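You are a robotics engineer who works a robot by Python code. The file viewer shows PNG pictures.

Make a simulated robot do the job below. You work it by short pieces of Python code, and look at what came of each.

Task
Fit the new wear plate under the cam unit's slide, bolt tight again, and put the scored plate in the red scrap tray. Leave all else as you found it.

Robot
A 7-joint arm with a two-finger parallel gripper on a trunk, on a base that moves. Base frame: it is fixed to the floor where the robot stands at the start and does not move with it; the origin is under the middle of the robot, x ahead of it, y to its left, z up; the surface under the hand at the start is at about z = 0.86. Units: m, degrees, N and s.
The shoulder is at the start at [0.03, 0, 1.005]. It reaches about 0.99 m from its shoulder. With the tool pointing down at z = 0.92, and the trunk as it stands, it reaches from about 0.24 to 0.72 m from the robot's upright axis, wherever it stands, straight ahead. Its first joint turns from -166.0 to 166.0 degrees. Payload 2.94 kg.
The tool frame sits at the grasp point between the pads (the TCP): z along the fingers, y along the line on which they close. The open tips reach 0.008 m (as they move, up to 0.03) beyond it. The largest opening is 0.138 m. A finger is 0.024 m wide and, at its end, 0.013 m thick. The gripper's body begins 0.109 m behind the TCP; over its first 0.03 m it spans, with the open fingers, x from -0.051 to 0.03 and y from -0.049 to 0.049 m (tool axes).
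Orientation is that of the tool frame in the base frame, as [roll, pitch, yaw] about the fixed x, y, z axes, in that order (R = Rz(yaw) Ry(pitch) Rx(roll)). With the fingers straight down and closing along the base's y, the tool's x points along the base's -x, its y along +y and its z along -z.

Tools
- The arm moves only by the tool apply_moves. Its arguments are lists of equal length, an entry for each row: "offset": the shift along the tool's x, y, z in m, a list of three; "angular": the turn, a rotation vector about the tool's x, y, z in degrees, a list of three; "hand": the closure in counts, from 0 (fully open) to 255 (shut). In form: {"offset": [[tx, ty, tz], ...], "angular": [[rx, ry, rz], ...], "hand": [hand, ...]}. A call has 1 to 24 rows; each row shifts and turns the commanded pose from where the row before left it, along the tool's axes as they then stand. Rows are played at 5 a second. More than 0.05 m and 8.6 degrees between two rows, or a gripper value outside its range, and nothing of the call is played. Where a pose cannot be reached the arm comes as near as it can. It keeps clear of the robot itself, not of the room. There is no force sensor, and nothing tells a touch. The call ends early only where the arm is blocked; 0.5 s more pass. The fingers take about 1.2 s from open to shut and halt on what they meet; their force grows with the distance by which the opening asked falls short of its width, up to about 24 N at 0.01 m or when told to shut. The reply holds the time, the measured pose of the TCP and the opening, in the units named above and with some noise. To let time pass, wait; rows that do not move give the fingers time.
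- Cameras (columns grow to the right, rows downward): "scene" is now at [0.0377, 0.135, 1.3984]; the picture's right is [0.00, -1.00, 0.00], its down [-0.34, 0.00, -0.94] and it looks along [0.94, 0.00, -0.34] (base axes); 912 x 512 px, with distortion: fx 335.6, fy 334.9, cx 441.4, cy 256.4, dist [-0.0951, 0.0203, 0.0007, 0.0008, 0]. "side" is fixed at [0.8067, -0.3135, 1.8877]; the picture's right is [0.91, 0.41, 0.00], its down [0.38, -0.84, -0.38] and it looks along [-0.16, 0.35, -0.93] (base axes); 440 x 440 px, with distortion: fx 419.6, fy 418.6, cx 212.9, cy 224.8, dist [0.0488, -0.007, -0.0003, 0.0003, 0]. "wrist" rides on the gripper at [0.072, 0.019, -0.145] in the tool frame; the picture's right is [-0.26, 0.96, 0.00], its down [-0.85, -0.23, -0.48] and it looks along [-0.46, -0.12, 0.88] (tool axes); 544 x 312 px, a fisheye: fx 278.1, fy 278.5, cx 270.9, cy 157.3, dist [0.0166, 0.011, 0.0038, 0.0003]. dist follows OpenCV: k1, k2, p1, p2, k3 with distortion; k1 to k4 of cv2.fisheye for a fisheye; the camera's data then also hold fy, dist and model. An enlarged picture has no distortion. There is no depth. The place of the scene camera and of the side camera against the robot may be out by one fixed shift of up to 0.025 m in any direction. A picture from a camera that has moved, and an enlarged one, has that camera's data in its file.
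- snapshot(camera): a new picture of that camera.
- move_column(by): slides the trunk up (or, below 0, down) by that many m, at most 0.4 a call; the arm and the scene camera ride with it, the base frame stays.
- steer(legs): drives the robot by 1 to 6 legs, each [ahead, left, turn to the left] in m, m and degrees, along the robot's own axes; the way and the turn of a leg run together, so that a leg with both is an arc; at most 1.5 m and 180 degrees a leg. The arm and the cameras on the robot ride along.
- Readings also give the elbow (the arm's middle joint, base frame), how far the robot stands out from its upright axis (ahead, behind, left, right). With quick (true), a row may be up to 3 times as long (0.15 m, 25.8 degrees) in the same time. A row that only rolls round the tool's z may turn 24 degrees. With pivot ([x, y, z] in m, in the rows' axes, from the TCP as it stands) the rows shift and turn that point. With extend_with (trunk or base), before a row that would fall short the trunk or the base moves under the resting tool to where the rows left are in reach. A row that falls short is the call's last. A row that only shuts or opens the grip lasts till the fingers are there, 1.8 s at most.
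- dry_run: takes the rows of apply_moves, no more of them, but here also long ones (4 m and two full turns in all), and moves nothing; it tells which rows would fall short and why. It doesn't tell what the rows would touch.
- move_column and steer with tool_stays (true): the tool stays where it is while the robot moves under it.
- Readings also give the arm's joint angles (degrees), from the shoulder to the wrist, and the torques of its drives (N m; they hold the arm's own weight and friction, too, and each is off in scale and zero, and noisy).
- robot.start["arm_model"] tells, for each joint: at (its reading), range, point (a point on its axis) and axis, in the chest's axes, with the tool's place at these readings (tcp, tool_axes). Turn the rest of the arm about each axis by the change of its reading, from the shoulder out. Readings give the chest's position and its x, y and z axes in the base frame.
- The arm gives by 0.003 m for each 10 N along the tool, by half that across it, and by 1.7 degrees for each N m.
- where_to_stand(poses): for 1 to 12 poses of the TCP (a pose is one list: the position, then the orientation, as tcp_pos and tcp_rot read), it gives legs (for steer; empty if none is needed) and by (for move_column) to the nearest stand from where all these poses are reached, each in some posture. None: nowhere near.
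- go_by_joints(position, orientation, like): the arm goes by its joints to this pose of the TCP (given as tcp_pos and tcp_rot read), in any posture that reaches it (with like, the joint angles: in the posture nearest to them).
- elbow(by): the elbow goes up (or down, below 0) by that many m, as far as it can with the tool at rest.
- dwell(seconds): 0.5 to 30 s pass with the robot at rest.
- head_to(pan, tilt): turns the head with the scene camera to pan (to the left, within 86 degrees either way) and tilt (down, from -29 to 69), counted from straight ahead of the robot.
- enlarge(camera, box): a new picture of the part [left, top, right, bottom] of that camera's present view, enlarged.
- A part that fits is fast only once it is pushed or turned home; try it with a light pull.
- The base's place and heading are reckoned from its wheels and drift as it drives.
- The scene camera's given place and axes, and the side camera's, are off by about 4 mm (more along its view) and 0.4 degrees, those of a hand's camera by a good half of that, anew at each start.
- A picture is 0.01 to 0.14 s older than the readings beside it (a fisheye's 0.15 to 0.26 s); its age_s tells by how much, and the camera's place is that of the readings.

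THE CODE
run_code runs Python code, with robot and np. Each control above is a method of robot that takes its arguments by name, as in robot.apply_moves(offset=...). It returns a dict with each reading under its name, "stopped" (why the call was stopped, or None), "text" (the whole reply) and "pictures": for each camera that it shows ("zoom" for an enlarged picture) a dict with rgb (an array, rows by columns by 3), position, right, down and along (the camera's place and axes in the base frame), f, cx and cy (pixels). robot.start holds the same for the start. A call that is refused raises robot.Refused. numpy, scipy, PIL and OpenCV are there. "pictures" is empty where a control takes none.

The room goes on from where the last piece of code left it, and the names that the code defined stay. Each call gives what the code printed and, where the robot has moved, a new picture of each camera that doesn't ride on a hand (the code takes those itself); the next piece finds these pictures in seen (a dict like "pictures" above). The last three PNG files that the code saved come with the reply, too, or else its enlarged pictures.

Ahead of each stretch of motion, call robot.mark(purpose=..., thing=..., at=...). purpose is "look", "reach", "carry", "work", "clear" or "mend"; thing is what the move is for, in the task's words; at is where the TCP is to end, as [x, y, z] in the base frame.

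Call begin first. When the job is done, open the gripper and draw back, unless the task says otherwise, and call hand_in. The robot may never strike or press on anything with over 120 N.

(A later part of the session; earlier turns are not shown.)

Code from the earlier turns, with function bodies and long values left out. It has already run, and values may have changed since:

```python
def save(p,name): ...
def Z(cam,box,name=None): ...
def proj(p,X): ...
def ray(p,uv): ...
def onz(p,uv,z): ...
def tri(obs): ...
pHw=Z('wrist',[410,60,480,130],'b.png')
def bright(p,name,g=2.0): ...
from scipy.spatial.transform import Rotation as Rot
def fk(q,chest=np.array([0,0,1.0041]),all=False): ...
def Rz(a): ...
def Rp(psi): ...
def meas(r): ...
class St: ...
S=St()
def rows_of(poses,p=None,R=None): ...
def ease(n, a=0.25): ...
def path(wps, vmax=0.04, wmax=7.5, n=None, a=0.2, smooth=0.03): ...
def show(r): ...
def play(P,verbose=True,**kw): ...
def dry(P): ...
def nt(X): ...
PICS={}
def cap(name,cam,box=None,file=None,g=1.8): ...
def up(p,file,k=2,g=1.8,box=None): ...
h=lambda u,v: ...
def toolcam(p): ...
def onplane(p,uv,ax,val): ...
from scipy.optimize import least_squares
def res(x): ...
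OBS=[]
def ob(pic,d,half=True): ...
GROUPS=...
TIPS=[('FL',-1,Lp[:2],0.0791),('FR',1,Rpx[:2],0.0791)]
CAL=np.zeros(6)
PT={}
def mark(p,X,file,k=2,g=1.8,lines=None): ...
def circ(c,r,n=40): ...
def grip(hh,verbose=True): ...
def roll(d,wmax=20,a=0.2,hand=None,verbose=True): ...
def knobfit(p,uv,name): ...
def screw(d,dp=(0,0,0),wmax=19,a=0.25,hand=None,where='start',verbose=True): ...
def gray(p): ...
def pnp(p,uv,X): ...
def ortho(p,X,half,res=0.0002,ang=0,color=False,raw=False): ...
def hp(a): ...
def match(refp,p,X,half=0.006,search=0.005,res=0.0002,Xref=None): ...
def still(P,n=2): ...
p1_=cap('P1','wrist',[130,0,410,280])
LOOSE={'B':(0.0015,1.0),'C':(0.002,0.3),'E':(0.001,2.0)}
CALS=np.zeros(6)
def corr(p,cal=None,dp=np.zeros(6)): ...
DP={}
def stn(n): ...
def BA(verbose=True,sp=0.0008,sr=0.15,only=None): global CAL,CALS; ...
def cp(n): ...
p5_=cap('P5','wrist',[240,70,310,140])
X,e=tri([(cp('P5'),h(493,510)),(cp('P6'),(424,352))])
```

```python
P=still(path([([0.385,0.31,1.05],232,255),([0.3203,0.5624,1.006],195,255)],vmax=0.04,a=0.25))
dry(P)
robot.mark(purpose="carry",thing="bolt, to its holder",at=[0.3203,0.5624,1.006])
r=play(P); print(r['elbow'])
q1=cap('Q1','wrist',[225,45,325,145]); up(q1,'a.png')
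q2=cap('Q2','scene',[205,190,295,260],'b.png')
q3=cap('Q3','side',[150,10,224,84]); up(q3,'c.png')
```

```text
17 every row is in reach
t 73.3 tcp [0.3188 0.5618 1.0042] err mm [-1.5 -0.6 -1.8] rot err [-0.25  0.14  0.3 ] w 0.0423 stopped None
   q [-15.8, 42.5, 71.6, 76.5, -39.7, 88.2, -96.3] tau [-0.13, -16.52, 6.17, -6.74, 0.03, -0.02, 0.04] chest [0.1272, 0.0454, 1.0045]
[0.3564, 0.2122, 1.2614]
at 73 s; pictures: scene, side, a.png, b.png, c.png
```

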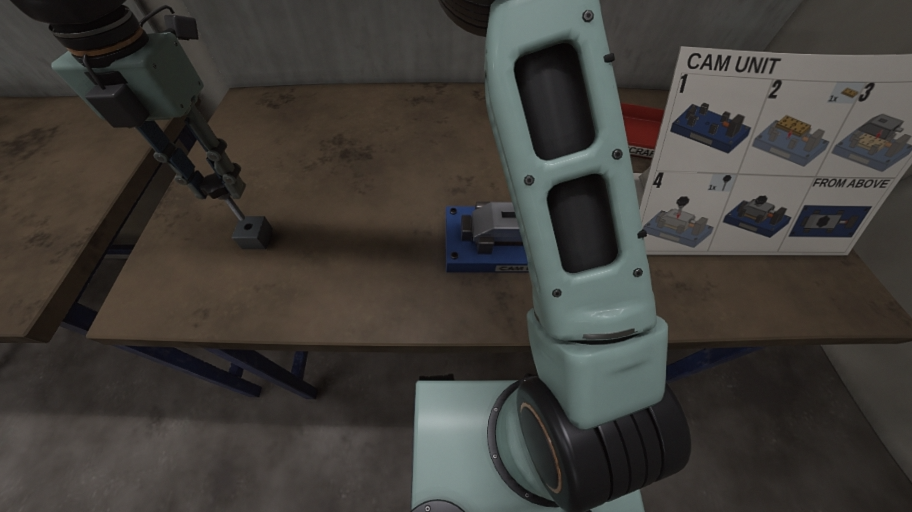

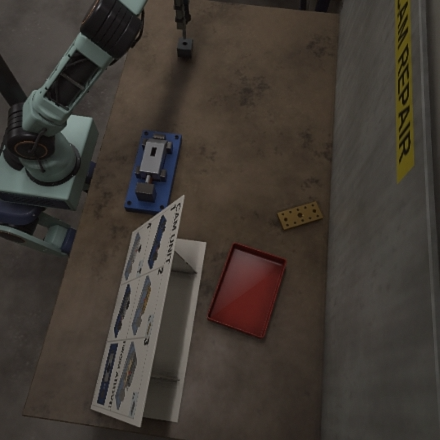

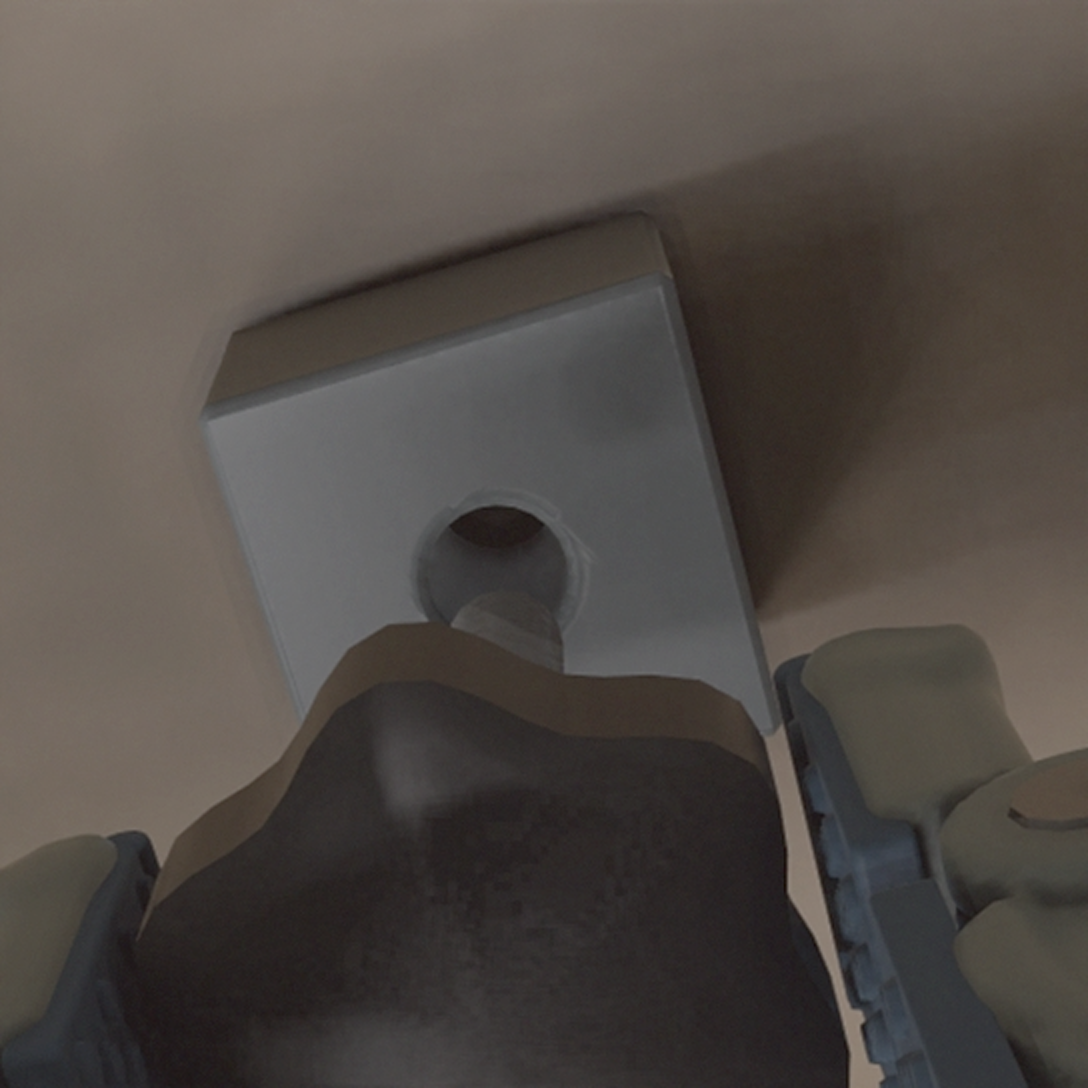

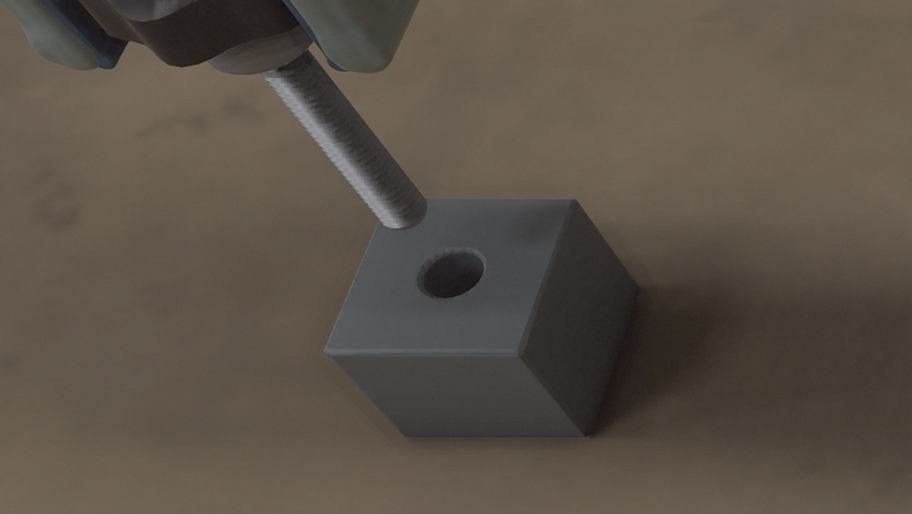

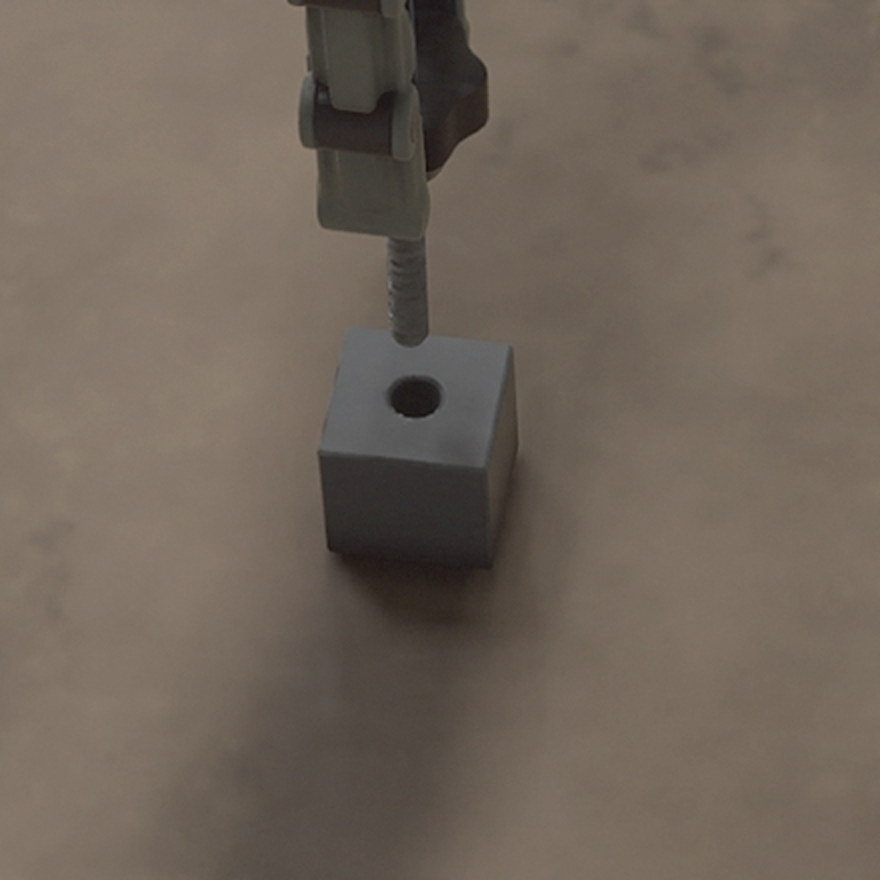

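```python
Xt,e=tri([(cp('Q1'),h(507,644)),(cp('Q2'),(404,211))]); print('tip',Xt,e, q1['tR'].T@(Xt-q1['tp']))
Xh,e=tri([(cp('Q1'),h(500,578)),(cp('Q2'),(451,271.5))]); print('hole',Xh,e)
print('corner',tri([(cp('Q1'),h(667,277)),(cp('Q2'),(576,200))]),tri([(cp('Q1'),h(772,736)),(cp('Q2'),(519,356))]),tri([(cp('Q1'),h(650,211)),(cp('Q2'),(640,288))]))
print('diff',(Xh-Xt)*1000,'hole dia',148/2/q1['f']*((Xh-q1['position'])@q1['along']))
```

```text
tip [0.3199 0.56   0.9188] [0.0004406026880259096, 0.00044060268802594856] [0.0009 0.0017 0.0854]
hole [0.3195 0.5605 0.8975] [0.0003838786886952239, 0.00038387868869537155]
corner (array([0.3458, 0.5459, 0.8964]), [0.0001987886788190793, 0.00019878867881915863]) (array([0.3041, 0.5347, 0.8956]), [0.0001415443785515918, 0.00014154437855159582]) (array([0.346 , 0.5457, 0.8627]), [0.0003091904585779726, 0.0003091904585780286])
diff [ -0.3478   0.4398 -21.3559] hole dia 0.013510917981059743
at 73 s; pictures: none, as the robot has not moved
```

```python
robot.mark(purpose="carry",thing="bolt, into its holder",at=[0.3195,0.5615,0.948])
r=play(still(path([(S.p+[-0.0003,0.0004,-0.0565],195,255)],vmax=0.011,a=0.3),1))
r1=cap('R1','wrist',[205,45,345,185]); up(r1,'a.png')
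r2=cap('R2','scene',[205,190,295,260],'b.png')
```

```text
t 75.3 tcp [0.3184 0.5627 0.9487] err mm [-1.6 -0.1 -0.8] rot err [-0.25  0.14  0.3 ] w 0.0423 stopped None
   q [-15.2, 44.7, 69.2, 82.9, -41.6, 81.0, -94.3] tau [0.38, -16.21, 6.08, -6.26, 0.09, 0.01, 0.01] chest [0.1272, 0.0454, 1.0045]
at 75 s; pictures: scene, side, a.png, b.png
```

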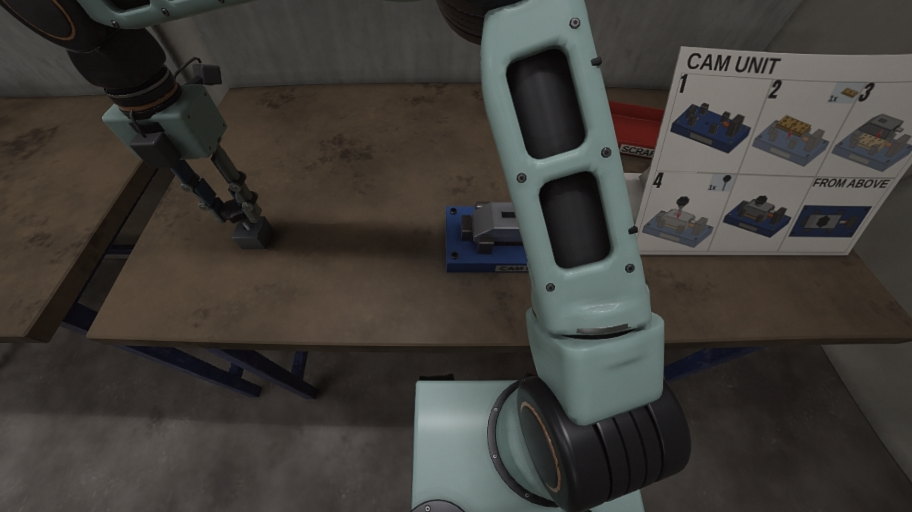

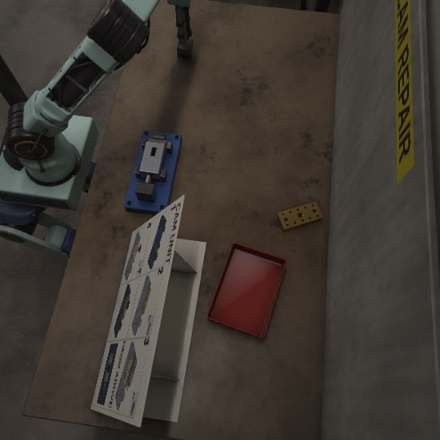

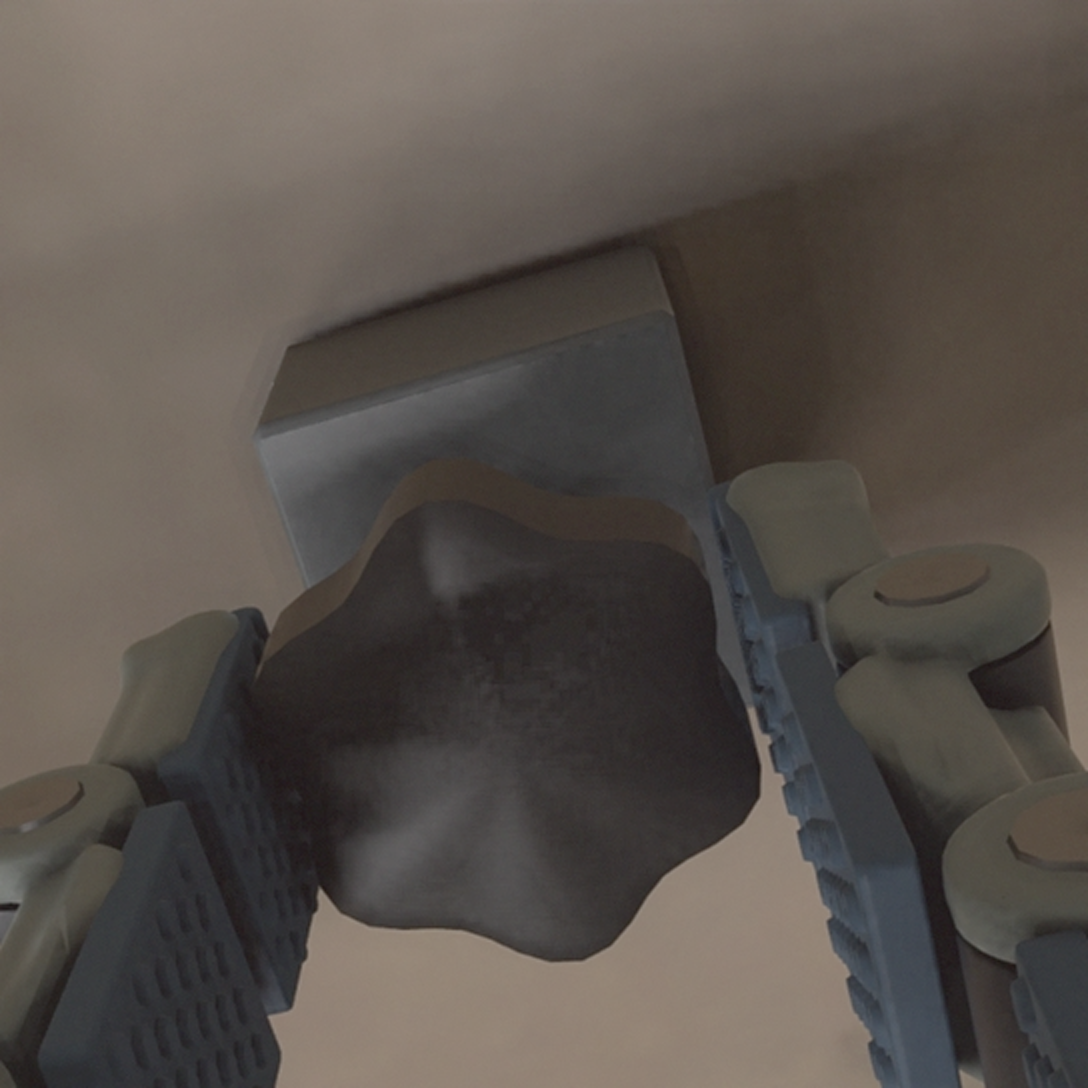

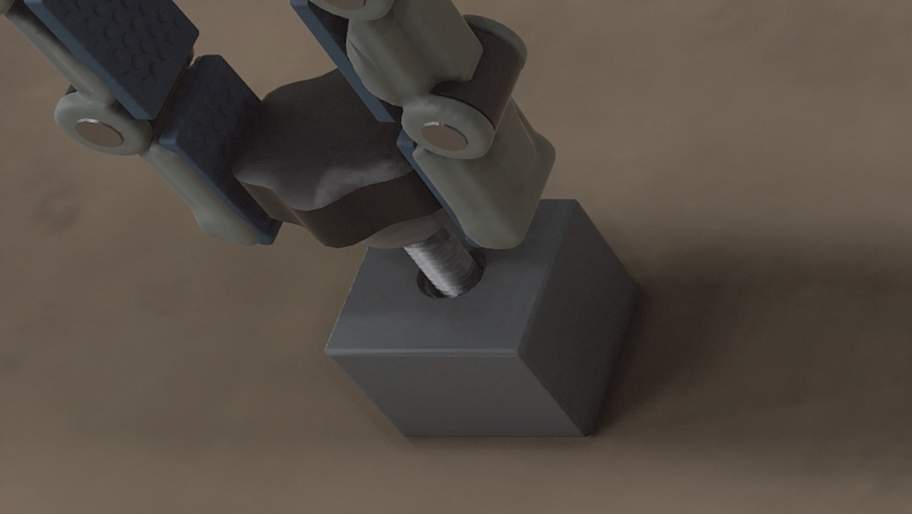

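```python
HOLD=(S.p.copy(),S.psi,meas(S.last))
uang=105.95; uv_=np.array([np.cos(np.radians(uang)),np.sin(np.radians(uang)),0]); vv_=np.array([uv_[1],-uv_[0],0])
K3=np.array([0.4256,0.1547,0])
def U(u,v,z): return K3+u*uv_+v*vv_+[0,0,z]
def toU(X): X=np.atleast_2d(X)-K3; return np.c_[X@uv_,X@vv_,X[:,2]]
robot.mark(purpose="clear",thing="bolt",at=[0.32,0.563,1.0])
r=grip(135,False)
r3=cap('S1','wrist',[205,45,345,185])
robot.mark(purpose="reach",thing="slide",at=U(-0.003,0,0.935).tolist())
P=still(path([(S.p+[0,0,0.055],192,125),(U(0.08,0,1.02),122,115),(U(-0.003,0,0.995),uang,115)],vmax=0.04,a=0.2,smooth=0.025))
r=play(P); print(r['elbow'])
t1=cap('T1','wrist',[140,0,410,270]); up(t1,'a.png')
t2=cap('T2','scene',[205,180,295,260],'b.png')
t3=cap('T3','scene',[435,150,615,282],'c.png')
```

```text
t 80.1 tcp [0.4266 0.1515 0.9949] err mm [ 0.2 -0.3 -0.1] rot err [-0.12  0.07  0.25] w 0.0747 stopped None
   q [95.5, 34.8, 123.6, 124.8, -29.1, 78.0, -50.2] tau [-0.77, -3.96, 4.42, -8.08, 0.06, 0.14, 0.03] chest [0.1272, 0.0453, 1.0049]
[0.2164, -0.129, 1.3117]
at 80 s; pictures: scene, side, a.png, b.png, c.png
```

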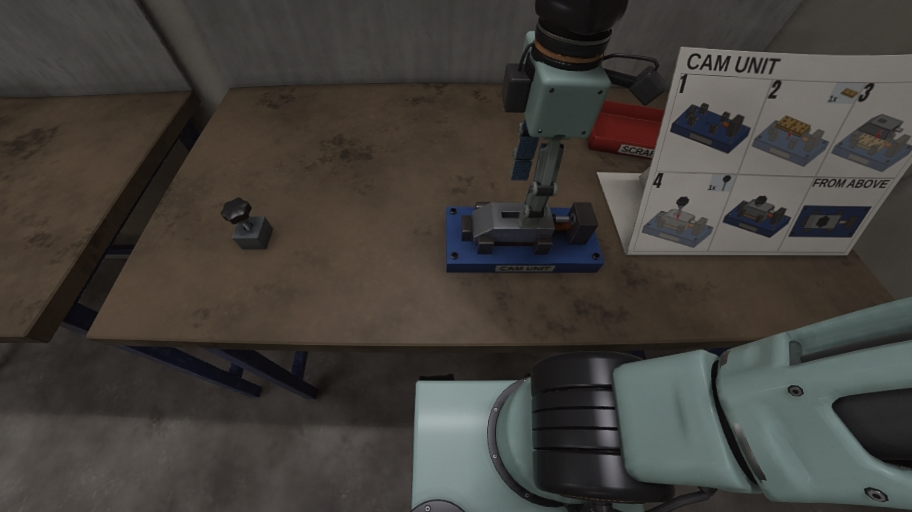

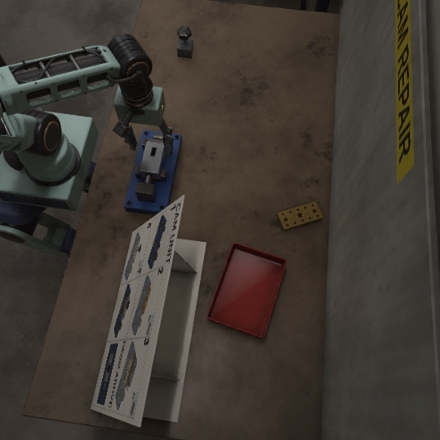

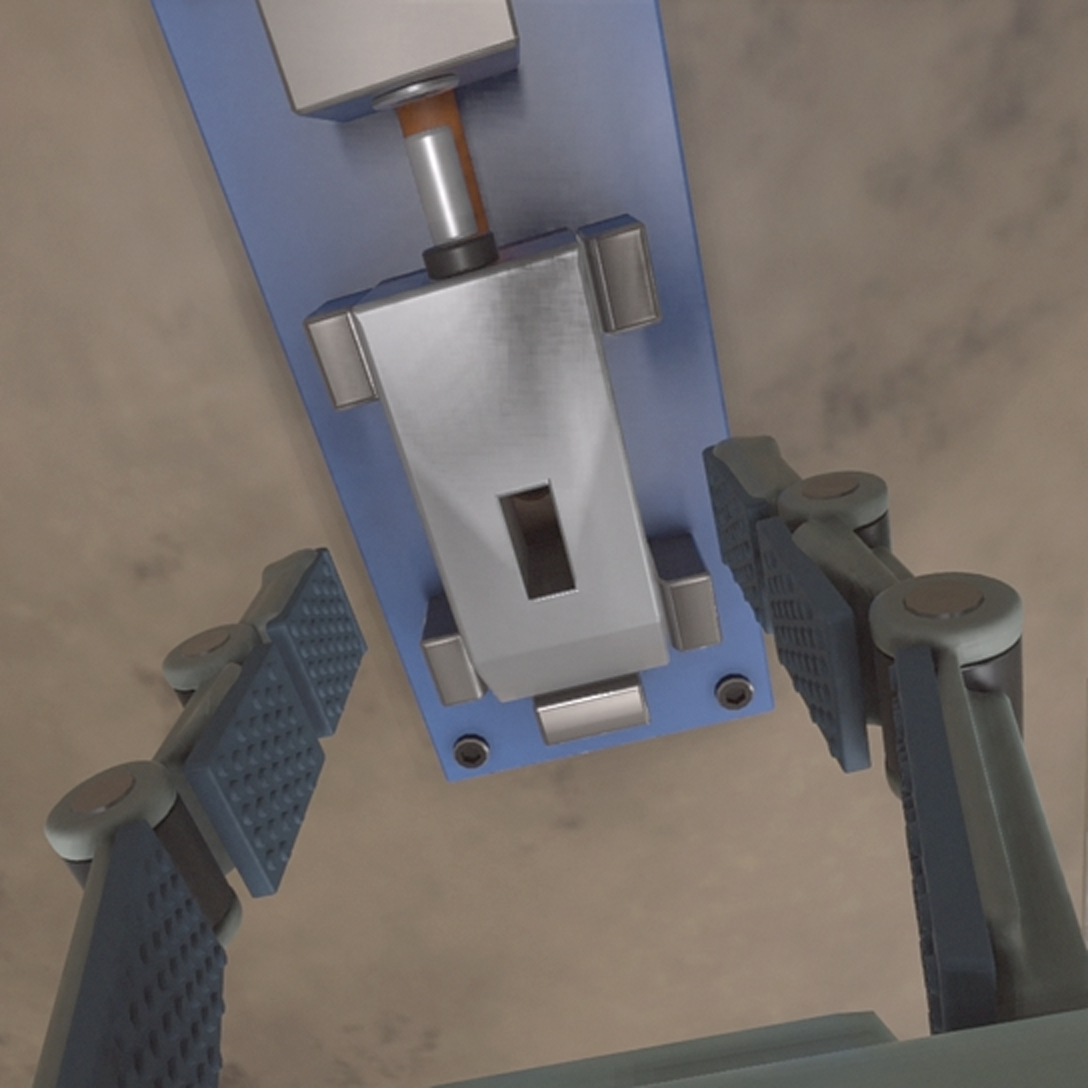

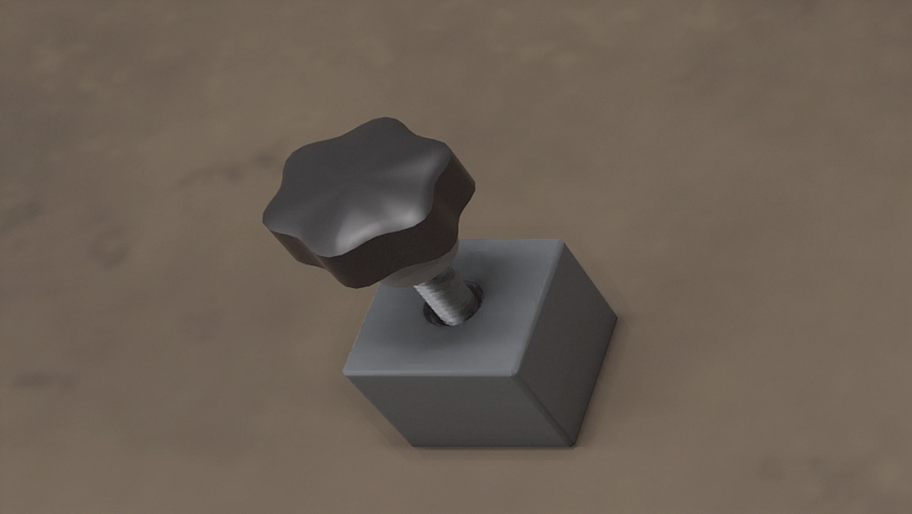

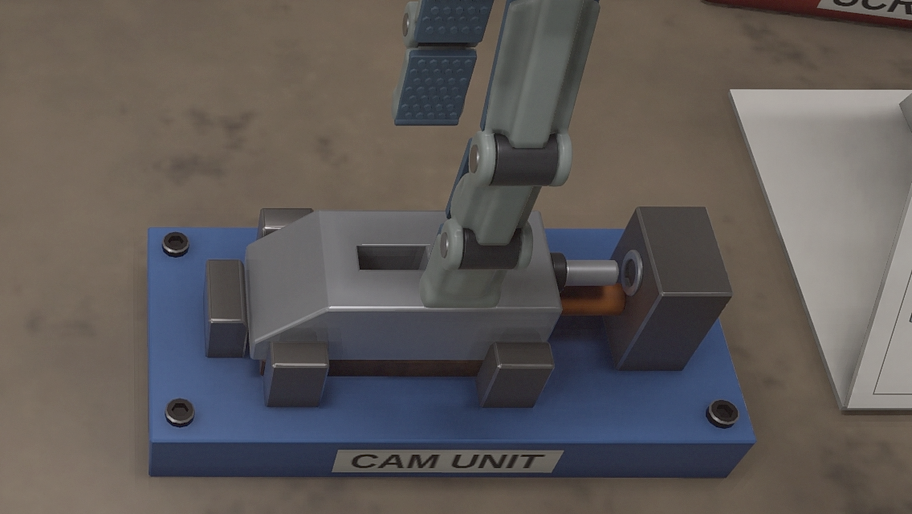

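```python
ob('T1',{'fl':(470,751),'nl':(734,692),'base_fl':(446,782),'base_nl':(774,708),'slide_nr':(578,250),'slide_fr':(354,310),'slot_f':(529,600),'slot_n':(578,590),'block_nl':(516,38),'block_fl':(299,112),'slide_fl':(475,661),'slide_nl':(662,622)})
o=BA(only=[])
K3=np.array([PT['knob'][0],PT['knob'][1],0]); d=PT['base_nl']-PT['base_nr']+PT['base_fl']-PT['base_fr']; print(K3,np.degrees(np.arctan2(d[1],d[0])))
for n in sorted(PT): print(f'{n:10s}',toU(PT[n])[0])
for n,x,y in [('g_nr a',(642,222),(583,321)),('g_nr b',(660,320),(512,321)),('g_nl a',(710,573),(291,319)),('g_nl b',(722,643),(219,319))]:
    X,e=tri([(cp('T1'),h(*x)),(cp('A3'),y)]); print(n,toU(X),e[0])
```

```text
cal mm [-2.4664 -1.0615 -0.4905] +- [0.6069 0.5549 1.6967] deg [-0.2482 -0.0566 -0.0482] scene [  7.1599   1.7371 -10.5517] [-0.4717  0.2428 -0.042 ] ztip 0.0253 rms 0.6860041120418648
   A [0.2 0.2 0.5] [-0.15 -0.09  0.06]
   B [-0.3  0.2  1.1] [-0.06  0.19  0.07]
   C [-1.1  0.2  0.2] [ 0.06 -0.06 -0.08]
   D [ 0.3 -0.2  1. ] [ 0.11  0.02 -0.17]
   E [-0.  -0.1  0.1] [-0.24  0.09 -1.37]
   G [-0.4  0.8 -0.3] [ 0.16 -0.05  0.02]
   M [-0.8 -0.6 -0.2] [0.03 0.02 0.09]
   P [-0.2  0.3 -0.6] [0.03 0.05 0.01]
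   As [-0.1  0.  -0. ] [-0.03  0.01  0.01]
   Ps [ 0.1 -0.  -0. ] [-0.03  0.02 -0.02]
   T [ 1.3 -0.4 -0.7] [ 0.07 -0.02 -0.08]
[0.4254 0.1555 0.    ] 105.97845480759342
base_fl    [0.099  0.0547 0.8904]
base_fr    [-0.1402  0.055   0.8904]
base_nl    [ 0.0991 -0.0543  0.8903]
base_nr    [-0.1402 -0.0544  0.8905]
block_fl   [-0.0904  0.0211  0.9432]
block_nl   [-0.0908 -0.021   0.9432]
fl         [0.0876 0.043  0.8944]
fr         [-0.1277  0.0431  0.8944]
knob       [0.     0.     0.9638]
nl         [ 0.0877 -0.0426  0.8944]
nr         [-0.128  -0.0429  0.8945]
slide_fl   [0.0327 0.0237 0.9373]
slide_fr   [-0.0542  0.0241  0.9373]
slide_nl   [ 0.0335 -0.0238  0.9375]
slide_nr   [-0.0535 -0.0236  0.9374]
slot_f     [0.0195 0.006  0.9377]
slot_n     [ 0.0199 -0.0057  0.9378]
g_nr a [[-0.0536 -0.039   0.9202]] 1.4609138036327032e-06
g_nr b [[-0.0327 -0.0389  0.9202]] 8.260071572099456e-05
g_nl a [[ 0.0322 -0.0392  0.9213]] 0.00019185289170452986
g_nl b [[ 0.0534 -0.039   0.9211]] 4.5485640407846784e-05
at 80 s; pictures: none, as the robot has not moved
```

```python
tgt=U(-0.003,0,0.937)+[-0.0008,0.0003,0]
r=play(path([(tgt,uang-0.2,130)],vmax=0.016,a=0.3))
r=grip(255)
SL0=(S.p.copy(),S.psi,meas(r))
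u1=cap('U1','wrist',[130,0,420,290]); up(u1,'a.png')
u3=cap('U3','scene',[455,150,585,262],'c.png')
```

```text
t 81.9 tcp [0.4245 0.1521 0.9359] err mm [-0.9 -0.8 -1.1] rot err [-0.25  0.14  0.15] w 0.0684 stopped None
   q [92.8, 32.9, 116.2, 131.9, -31.9, 67.7, -49.1] tau [-0.13, -3.03, 4.19, -7.19, 0.09, 0.11, 0.05] chest [0.1272, 0.0453, 1.0049]
t 83.1 tcp [0.425  0.1522 0.936 ] err mm [-0.4 -0.7 -1. ] rot err [-0.22  0.04  0.15] w 0.0498 stopped None
   q [92.7, 32.9, 116.2, 131.9, -32.0, 67.6, -49.1] tau [-0.17, -2.78, 4.18, -7.22, 0.0, -0.21, -0.01] chest [0.1272, 0.0453, 1.0049]
at 83 s; pictures: scene, side, a.png, c.png
```

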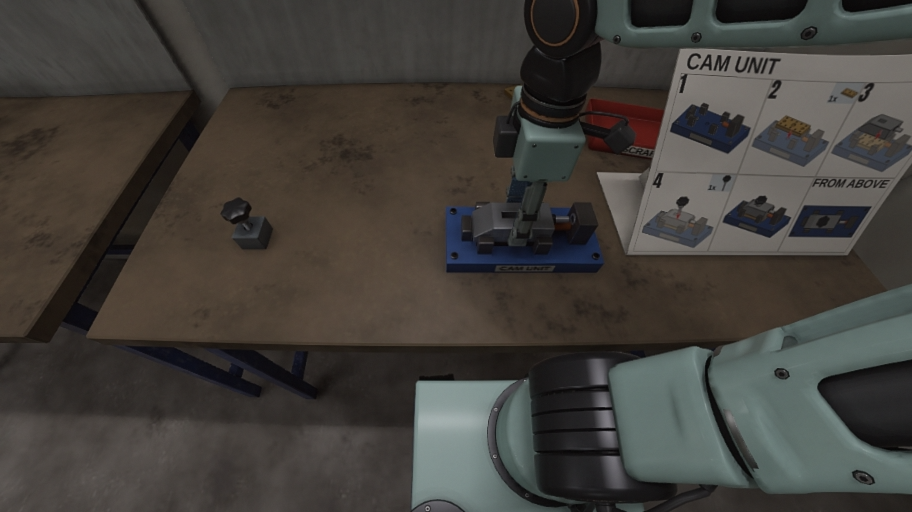

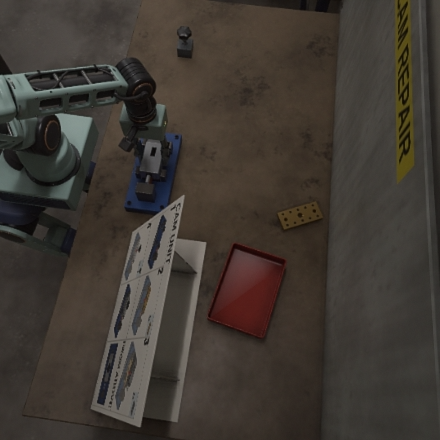

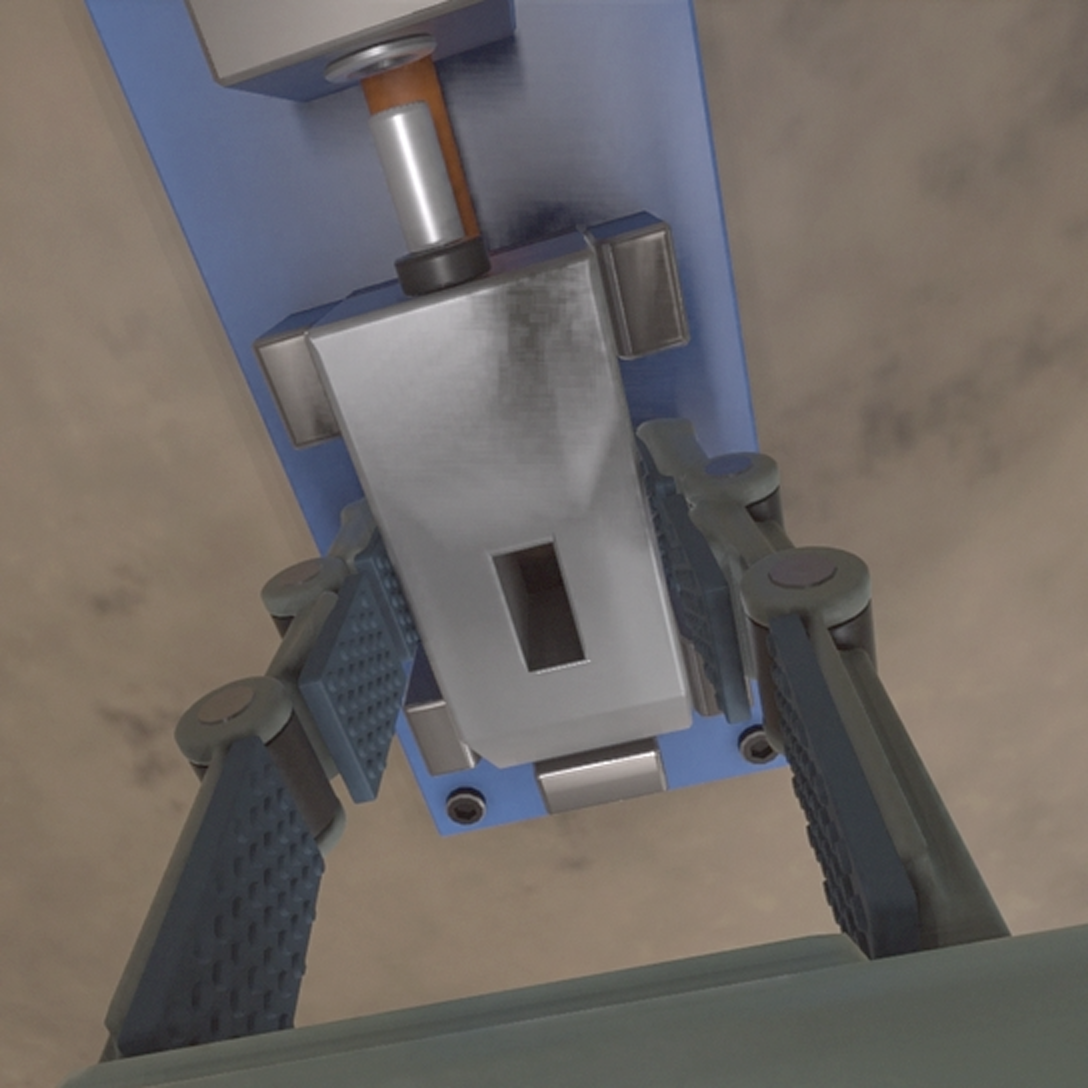

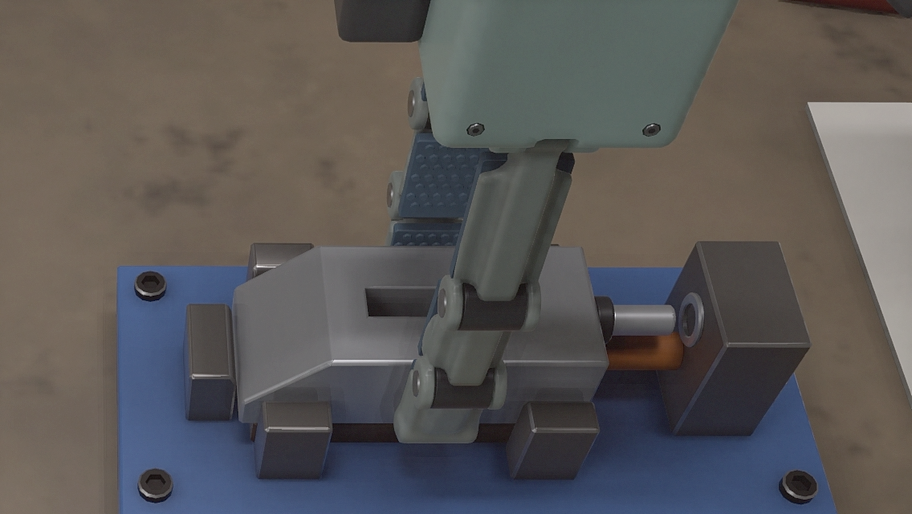

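```python
robot.mark(purpose="carry",thing="slide, to the bench beside the unit",at=U(0.205,0,0.898).tolist())
r=play(still(path([(S.p+[0,0,0.045],S.psi,255)],vmax=0.012,a=0.3),1))
v1=cap('V1','wrist',[130,0,420,290]); up(v1,'a.png')
v3=cap('V3','scene',[455,150,585,262],'c.png')
```

```text
t 84.7 tcp [0.425  0.1532 0.9814] err mm [-0.4  0.3 -0.6] rot err [-0.25  0.14  0.15] w 0.0498 stopped None
   q [94.7, 34.9, 122.5, 126.7, -29.9, 76.1, -49.0] tau [-0.2, -2.72, 6.17, -11.62, 0.12, 0.07, 0.04] chest [0.1276, 0.0455, 1.0049]
at 85 s; pictures: scene, side, a.png, c.png
```

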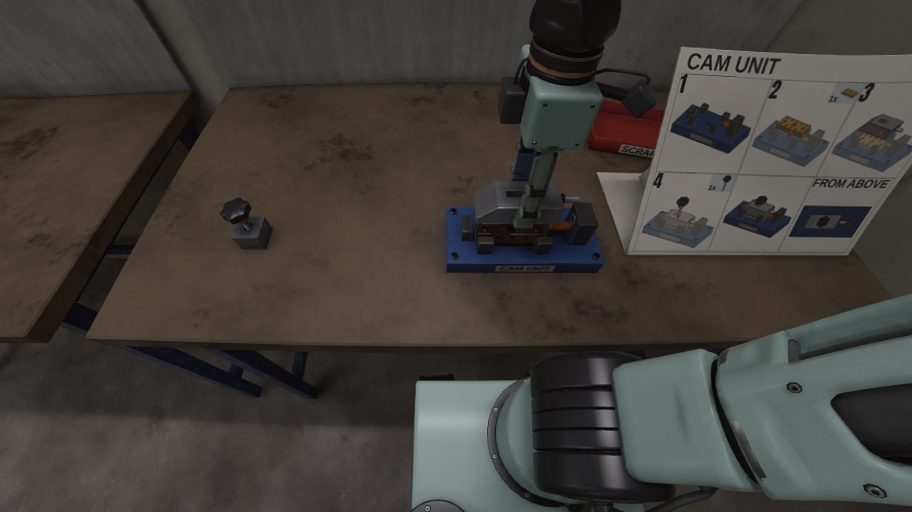

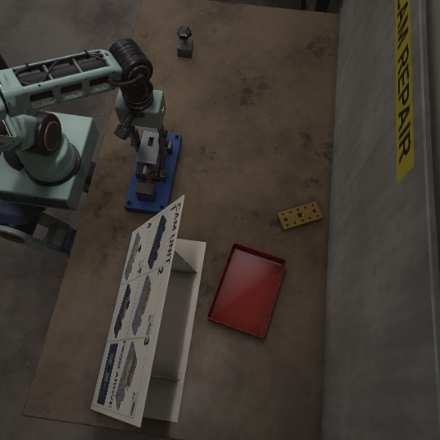

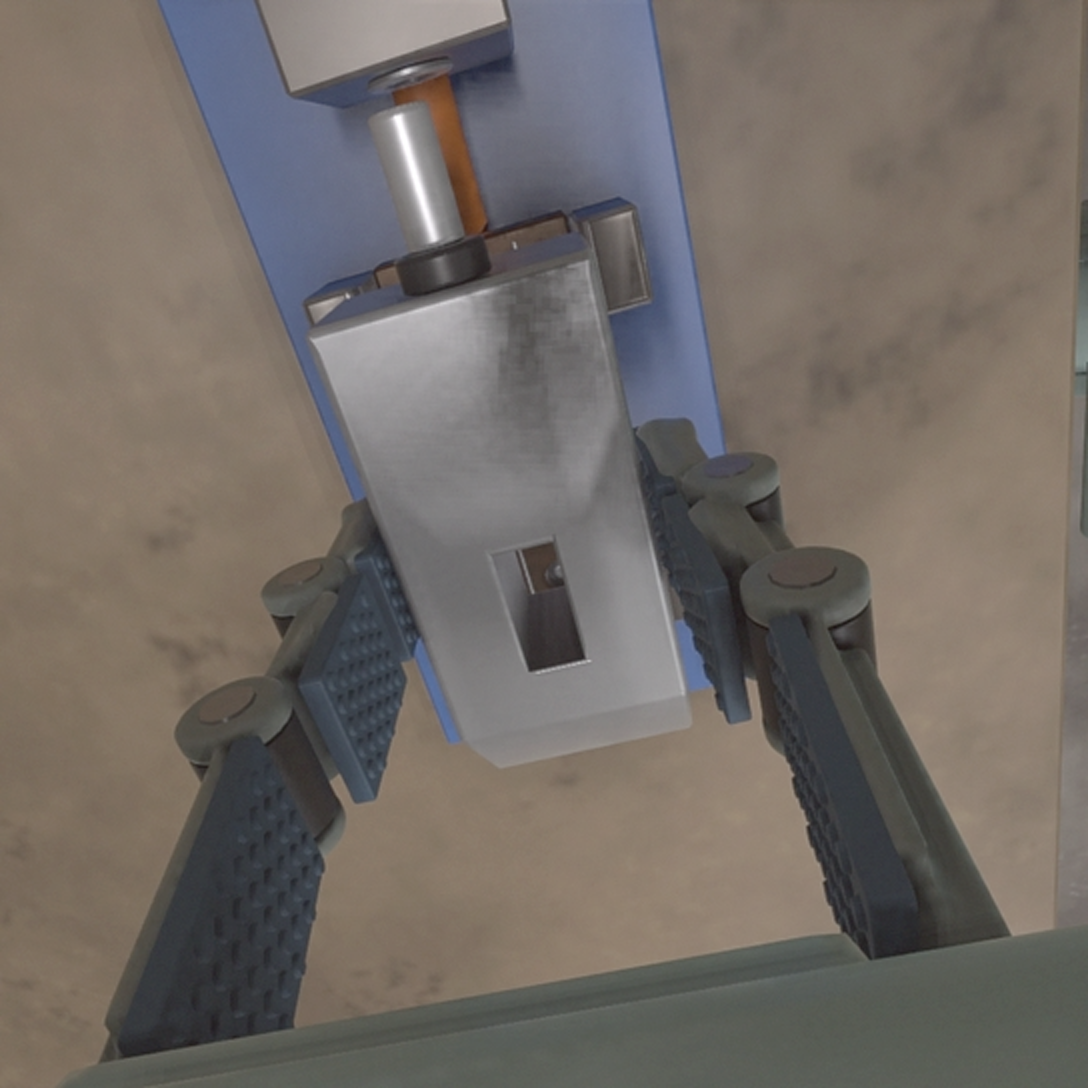

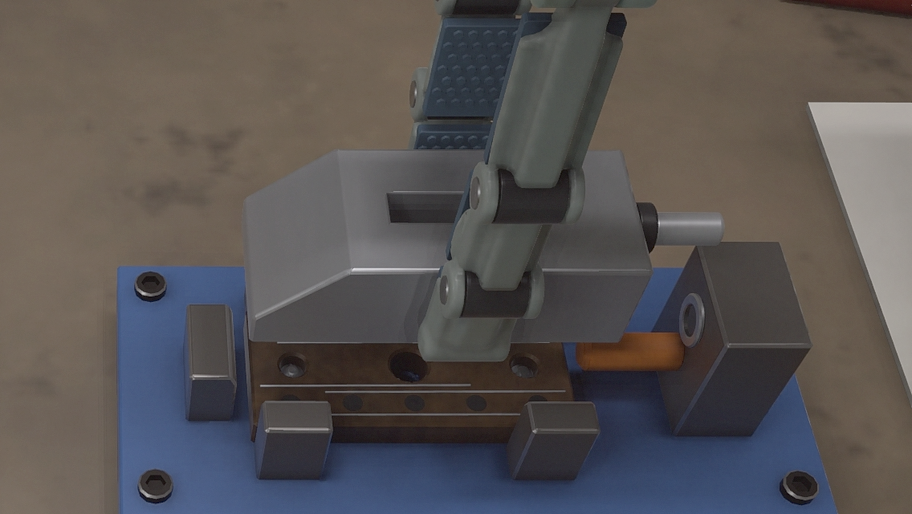

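```python
z0=SL0[0][2]
print('plate front',[toU(onplane(cp('V3'),[uv],2,z)) for uv,z in (((420,442),0.8904),((420,419),0.902))])
base=SL0[0].copy(); base[2]=0
P=path([(base+0.16*uv_+[0,0,z0+0.045],S.psi,255),(base+0.208*uv_+[0,0,z0+0.01],S.psi,255),(base+0.208*uv_+[0,0,z0-0.040],S.psi,255)],vmax=0.028,a=0.3,smooth=0.02)
r=play(still(P,1))
w3=cap('W1','wrist',[130,0,420,290]); up(w3,'a.png')
w4=cap('W3','scene',[290,150,620,300],'c.png')
```

```text
plate front [array([[-0.004 , -0.0228,  0.8904]]), array([[-0.0019, -0.0211,  0.902 ]])]
time: 88.5
tcp_pos: [0.3678, 0.3569, 0.9237]
tcp_rot: [179.8, -0.1, -74.1]
width: 0.0
joint angles: [31.4, 15.8, 79.2, 119.5, -18.0, 59.0, -33.1]
joint torques: [0.09, -5.68, 2.57, -7.48, 0.15, -0.02, -0.04]
elbow: [0.265, 0.0571, 1.3511]
joints allow a turn about the tool's z of: [220.0, -190.0]
trunk travel left (down, up): [-0.226, 0.228]
robot x, y, heading: [0.1286, 0.0477, 15.8]
stands out: [0.367, 0.283, 0.285, 0.283]
chest position: [0.1273, 0.0453, 1.0042]
chest axes: [[0.9622, 0.2722, -0.0001], [-0.2722, 0.9622, 0.0001], [0.0001, -0.0001, 1.0]]
head pan, tilt: [0.0, 57.9]
stopped in row 15: the arm was blocked; the commanded pose is now the measured one
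t 88.5 tcp [0.3678 0.3569 0.9237] err mm [-0.4  4.  26.7] rot err [-0.15  0.17  0.15] w 0.0 stopped stopped in row 15: the arm was blocked; the commanded pose is now the measured one
   q [31.4, 15.8, 79.2, 119.5, -18.0, 59.0, -33.1] tau [0.09, -5.68, 2.57, -7.48, 0.15, -0.02, -0.04] chest [0.1273, 0.0453, 1.0042]
at 88 s; pictures: scene, side, a.png, c.png
```

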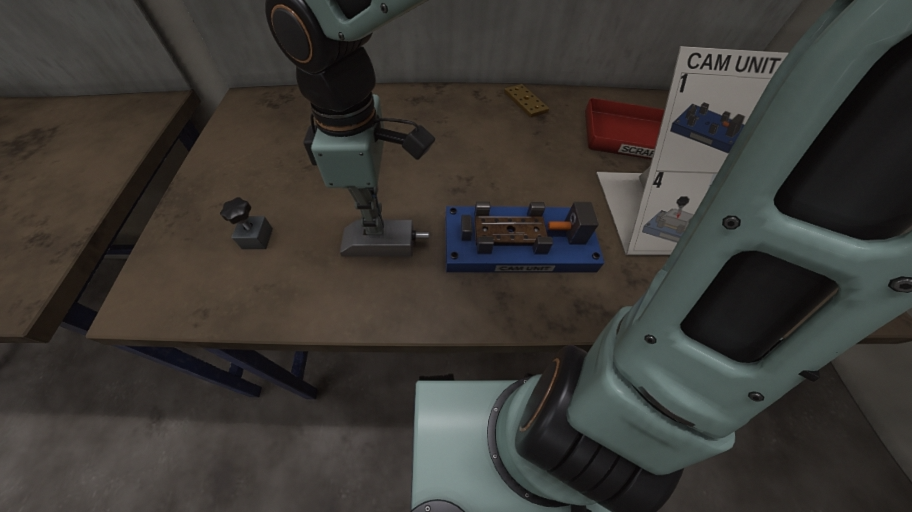

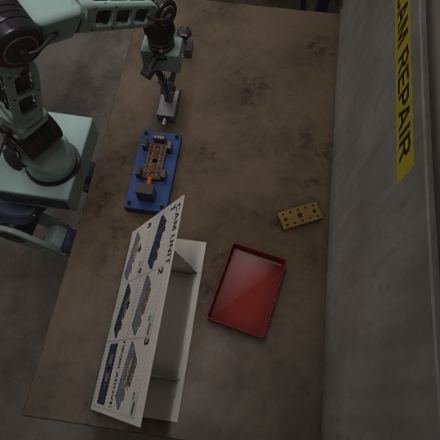

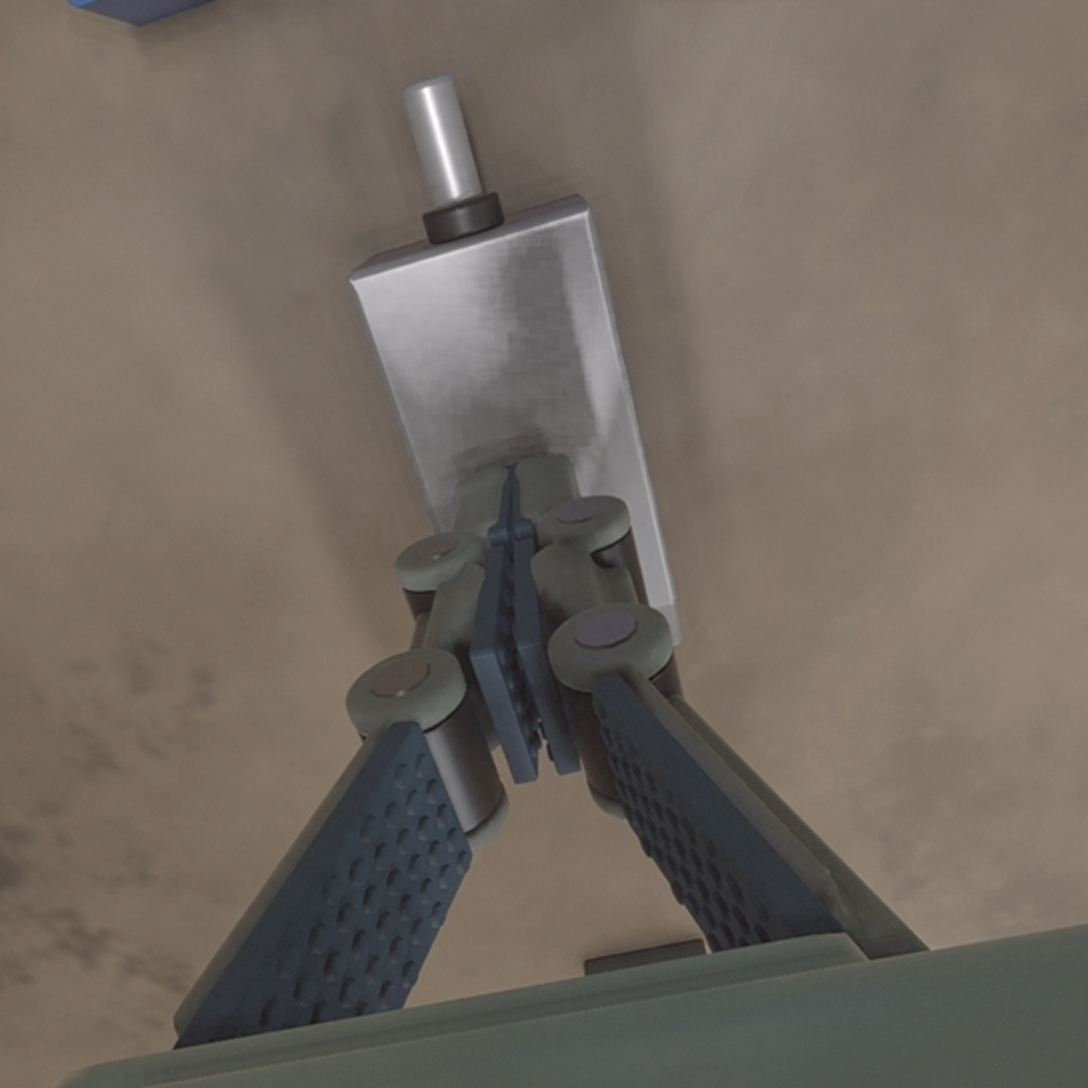

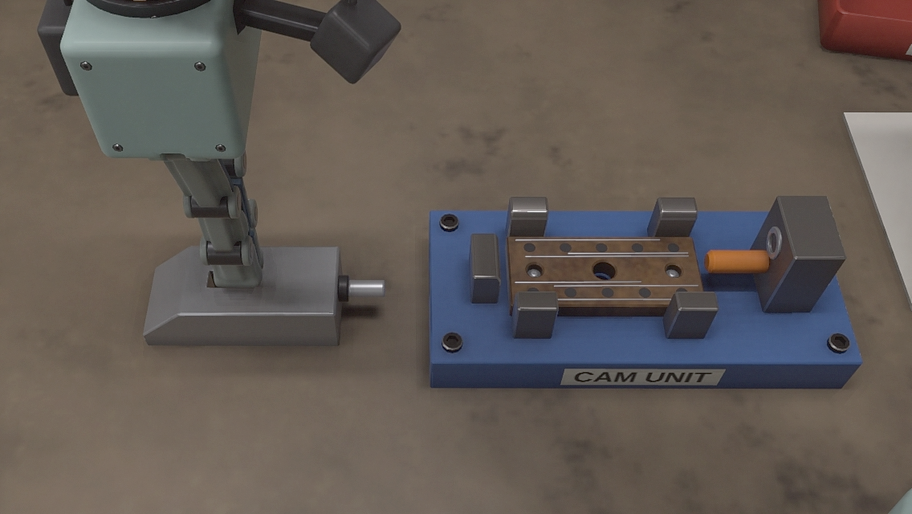

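```python
def sync(r=None):
    r=S.last if r is None else r
    S.p,S.R=meas(r); a=np.degrees(np.arctan2(S.R[0,1]*-1,S.R[1,1])); S.psi=a+360*round((S.psi-a)/360)
_play=play
def play(P,verbose=True,**kw):
    for i in range(0,len(P),24):
        ch=P[i:i+24]
        r=robot.apply_moves(**rows_of([(p,Rp(psi),h_) for p,psi,h_ in ch]),**kw)
        S.p,S.psi,S.h=np.array(ch[-1][0]),ch[-1][1],ch[-1][2]; S.R=Rp(S.psi); S.last=r
        if r['stopped']: print(r['text']); show(r); sync(); return r
    if verbose: show(r)
    return r
for i,(p,_,hh) in enumerate(P): print(i+1,toU(p)[0],hh)
sync(); print(S.p,S.psi)
x1=cap('W5','scene',[330,200,440,270],'a.png')
x2=cap('W6','scene',[455,192,585,265],'b.png')
x3=cap('W7','side',[125,80,205,160]); up(x3,'c.png')
```

```text
1 [ 0.0008 -0.0007  0.982 ] 255.0
2 [ 0.0106 -0.0007  0.982 ] 255.0
3 [ 0.0269 -0.0007  0.982 ] 255.0
4 [ 0.0498 -0.0007  0.982 ] 255.0
5 [ 0.0773 -0.0007  0.982 ] 255.0
6 [ 0.1047 -0.0007  0.982 ] 255.0
7 [ 0.1322 -0.0007  0.982 ] 255.0
8 [ 0.1584 -0.0007  0.978 ] 255.0
9 [ 0.1814 -0.0007  0.9645] 255.0
10 [ 0.2    -0.0007  0.9465] 255.0
11 [ 0.2055 -0.0007  0.9264] 255.0
12 [ 0.2055 -0.0007  0.9101] 255.0
13 [ 0.2055 -0.0007  0.9003] 255.0
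14 [ 0.2055 -0.0007  0.897 ] 255.0
[0.3678 0.3569 0.9237] 105.89965093290907
at 88 s; pictures: a.png, b.png, c.png
```

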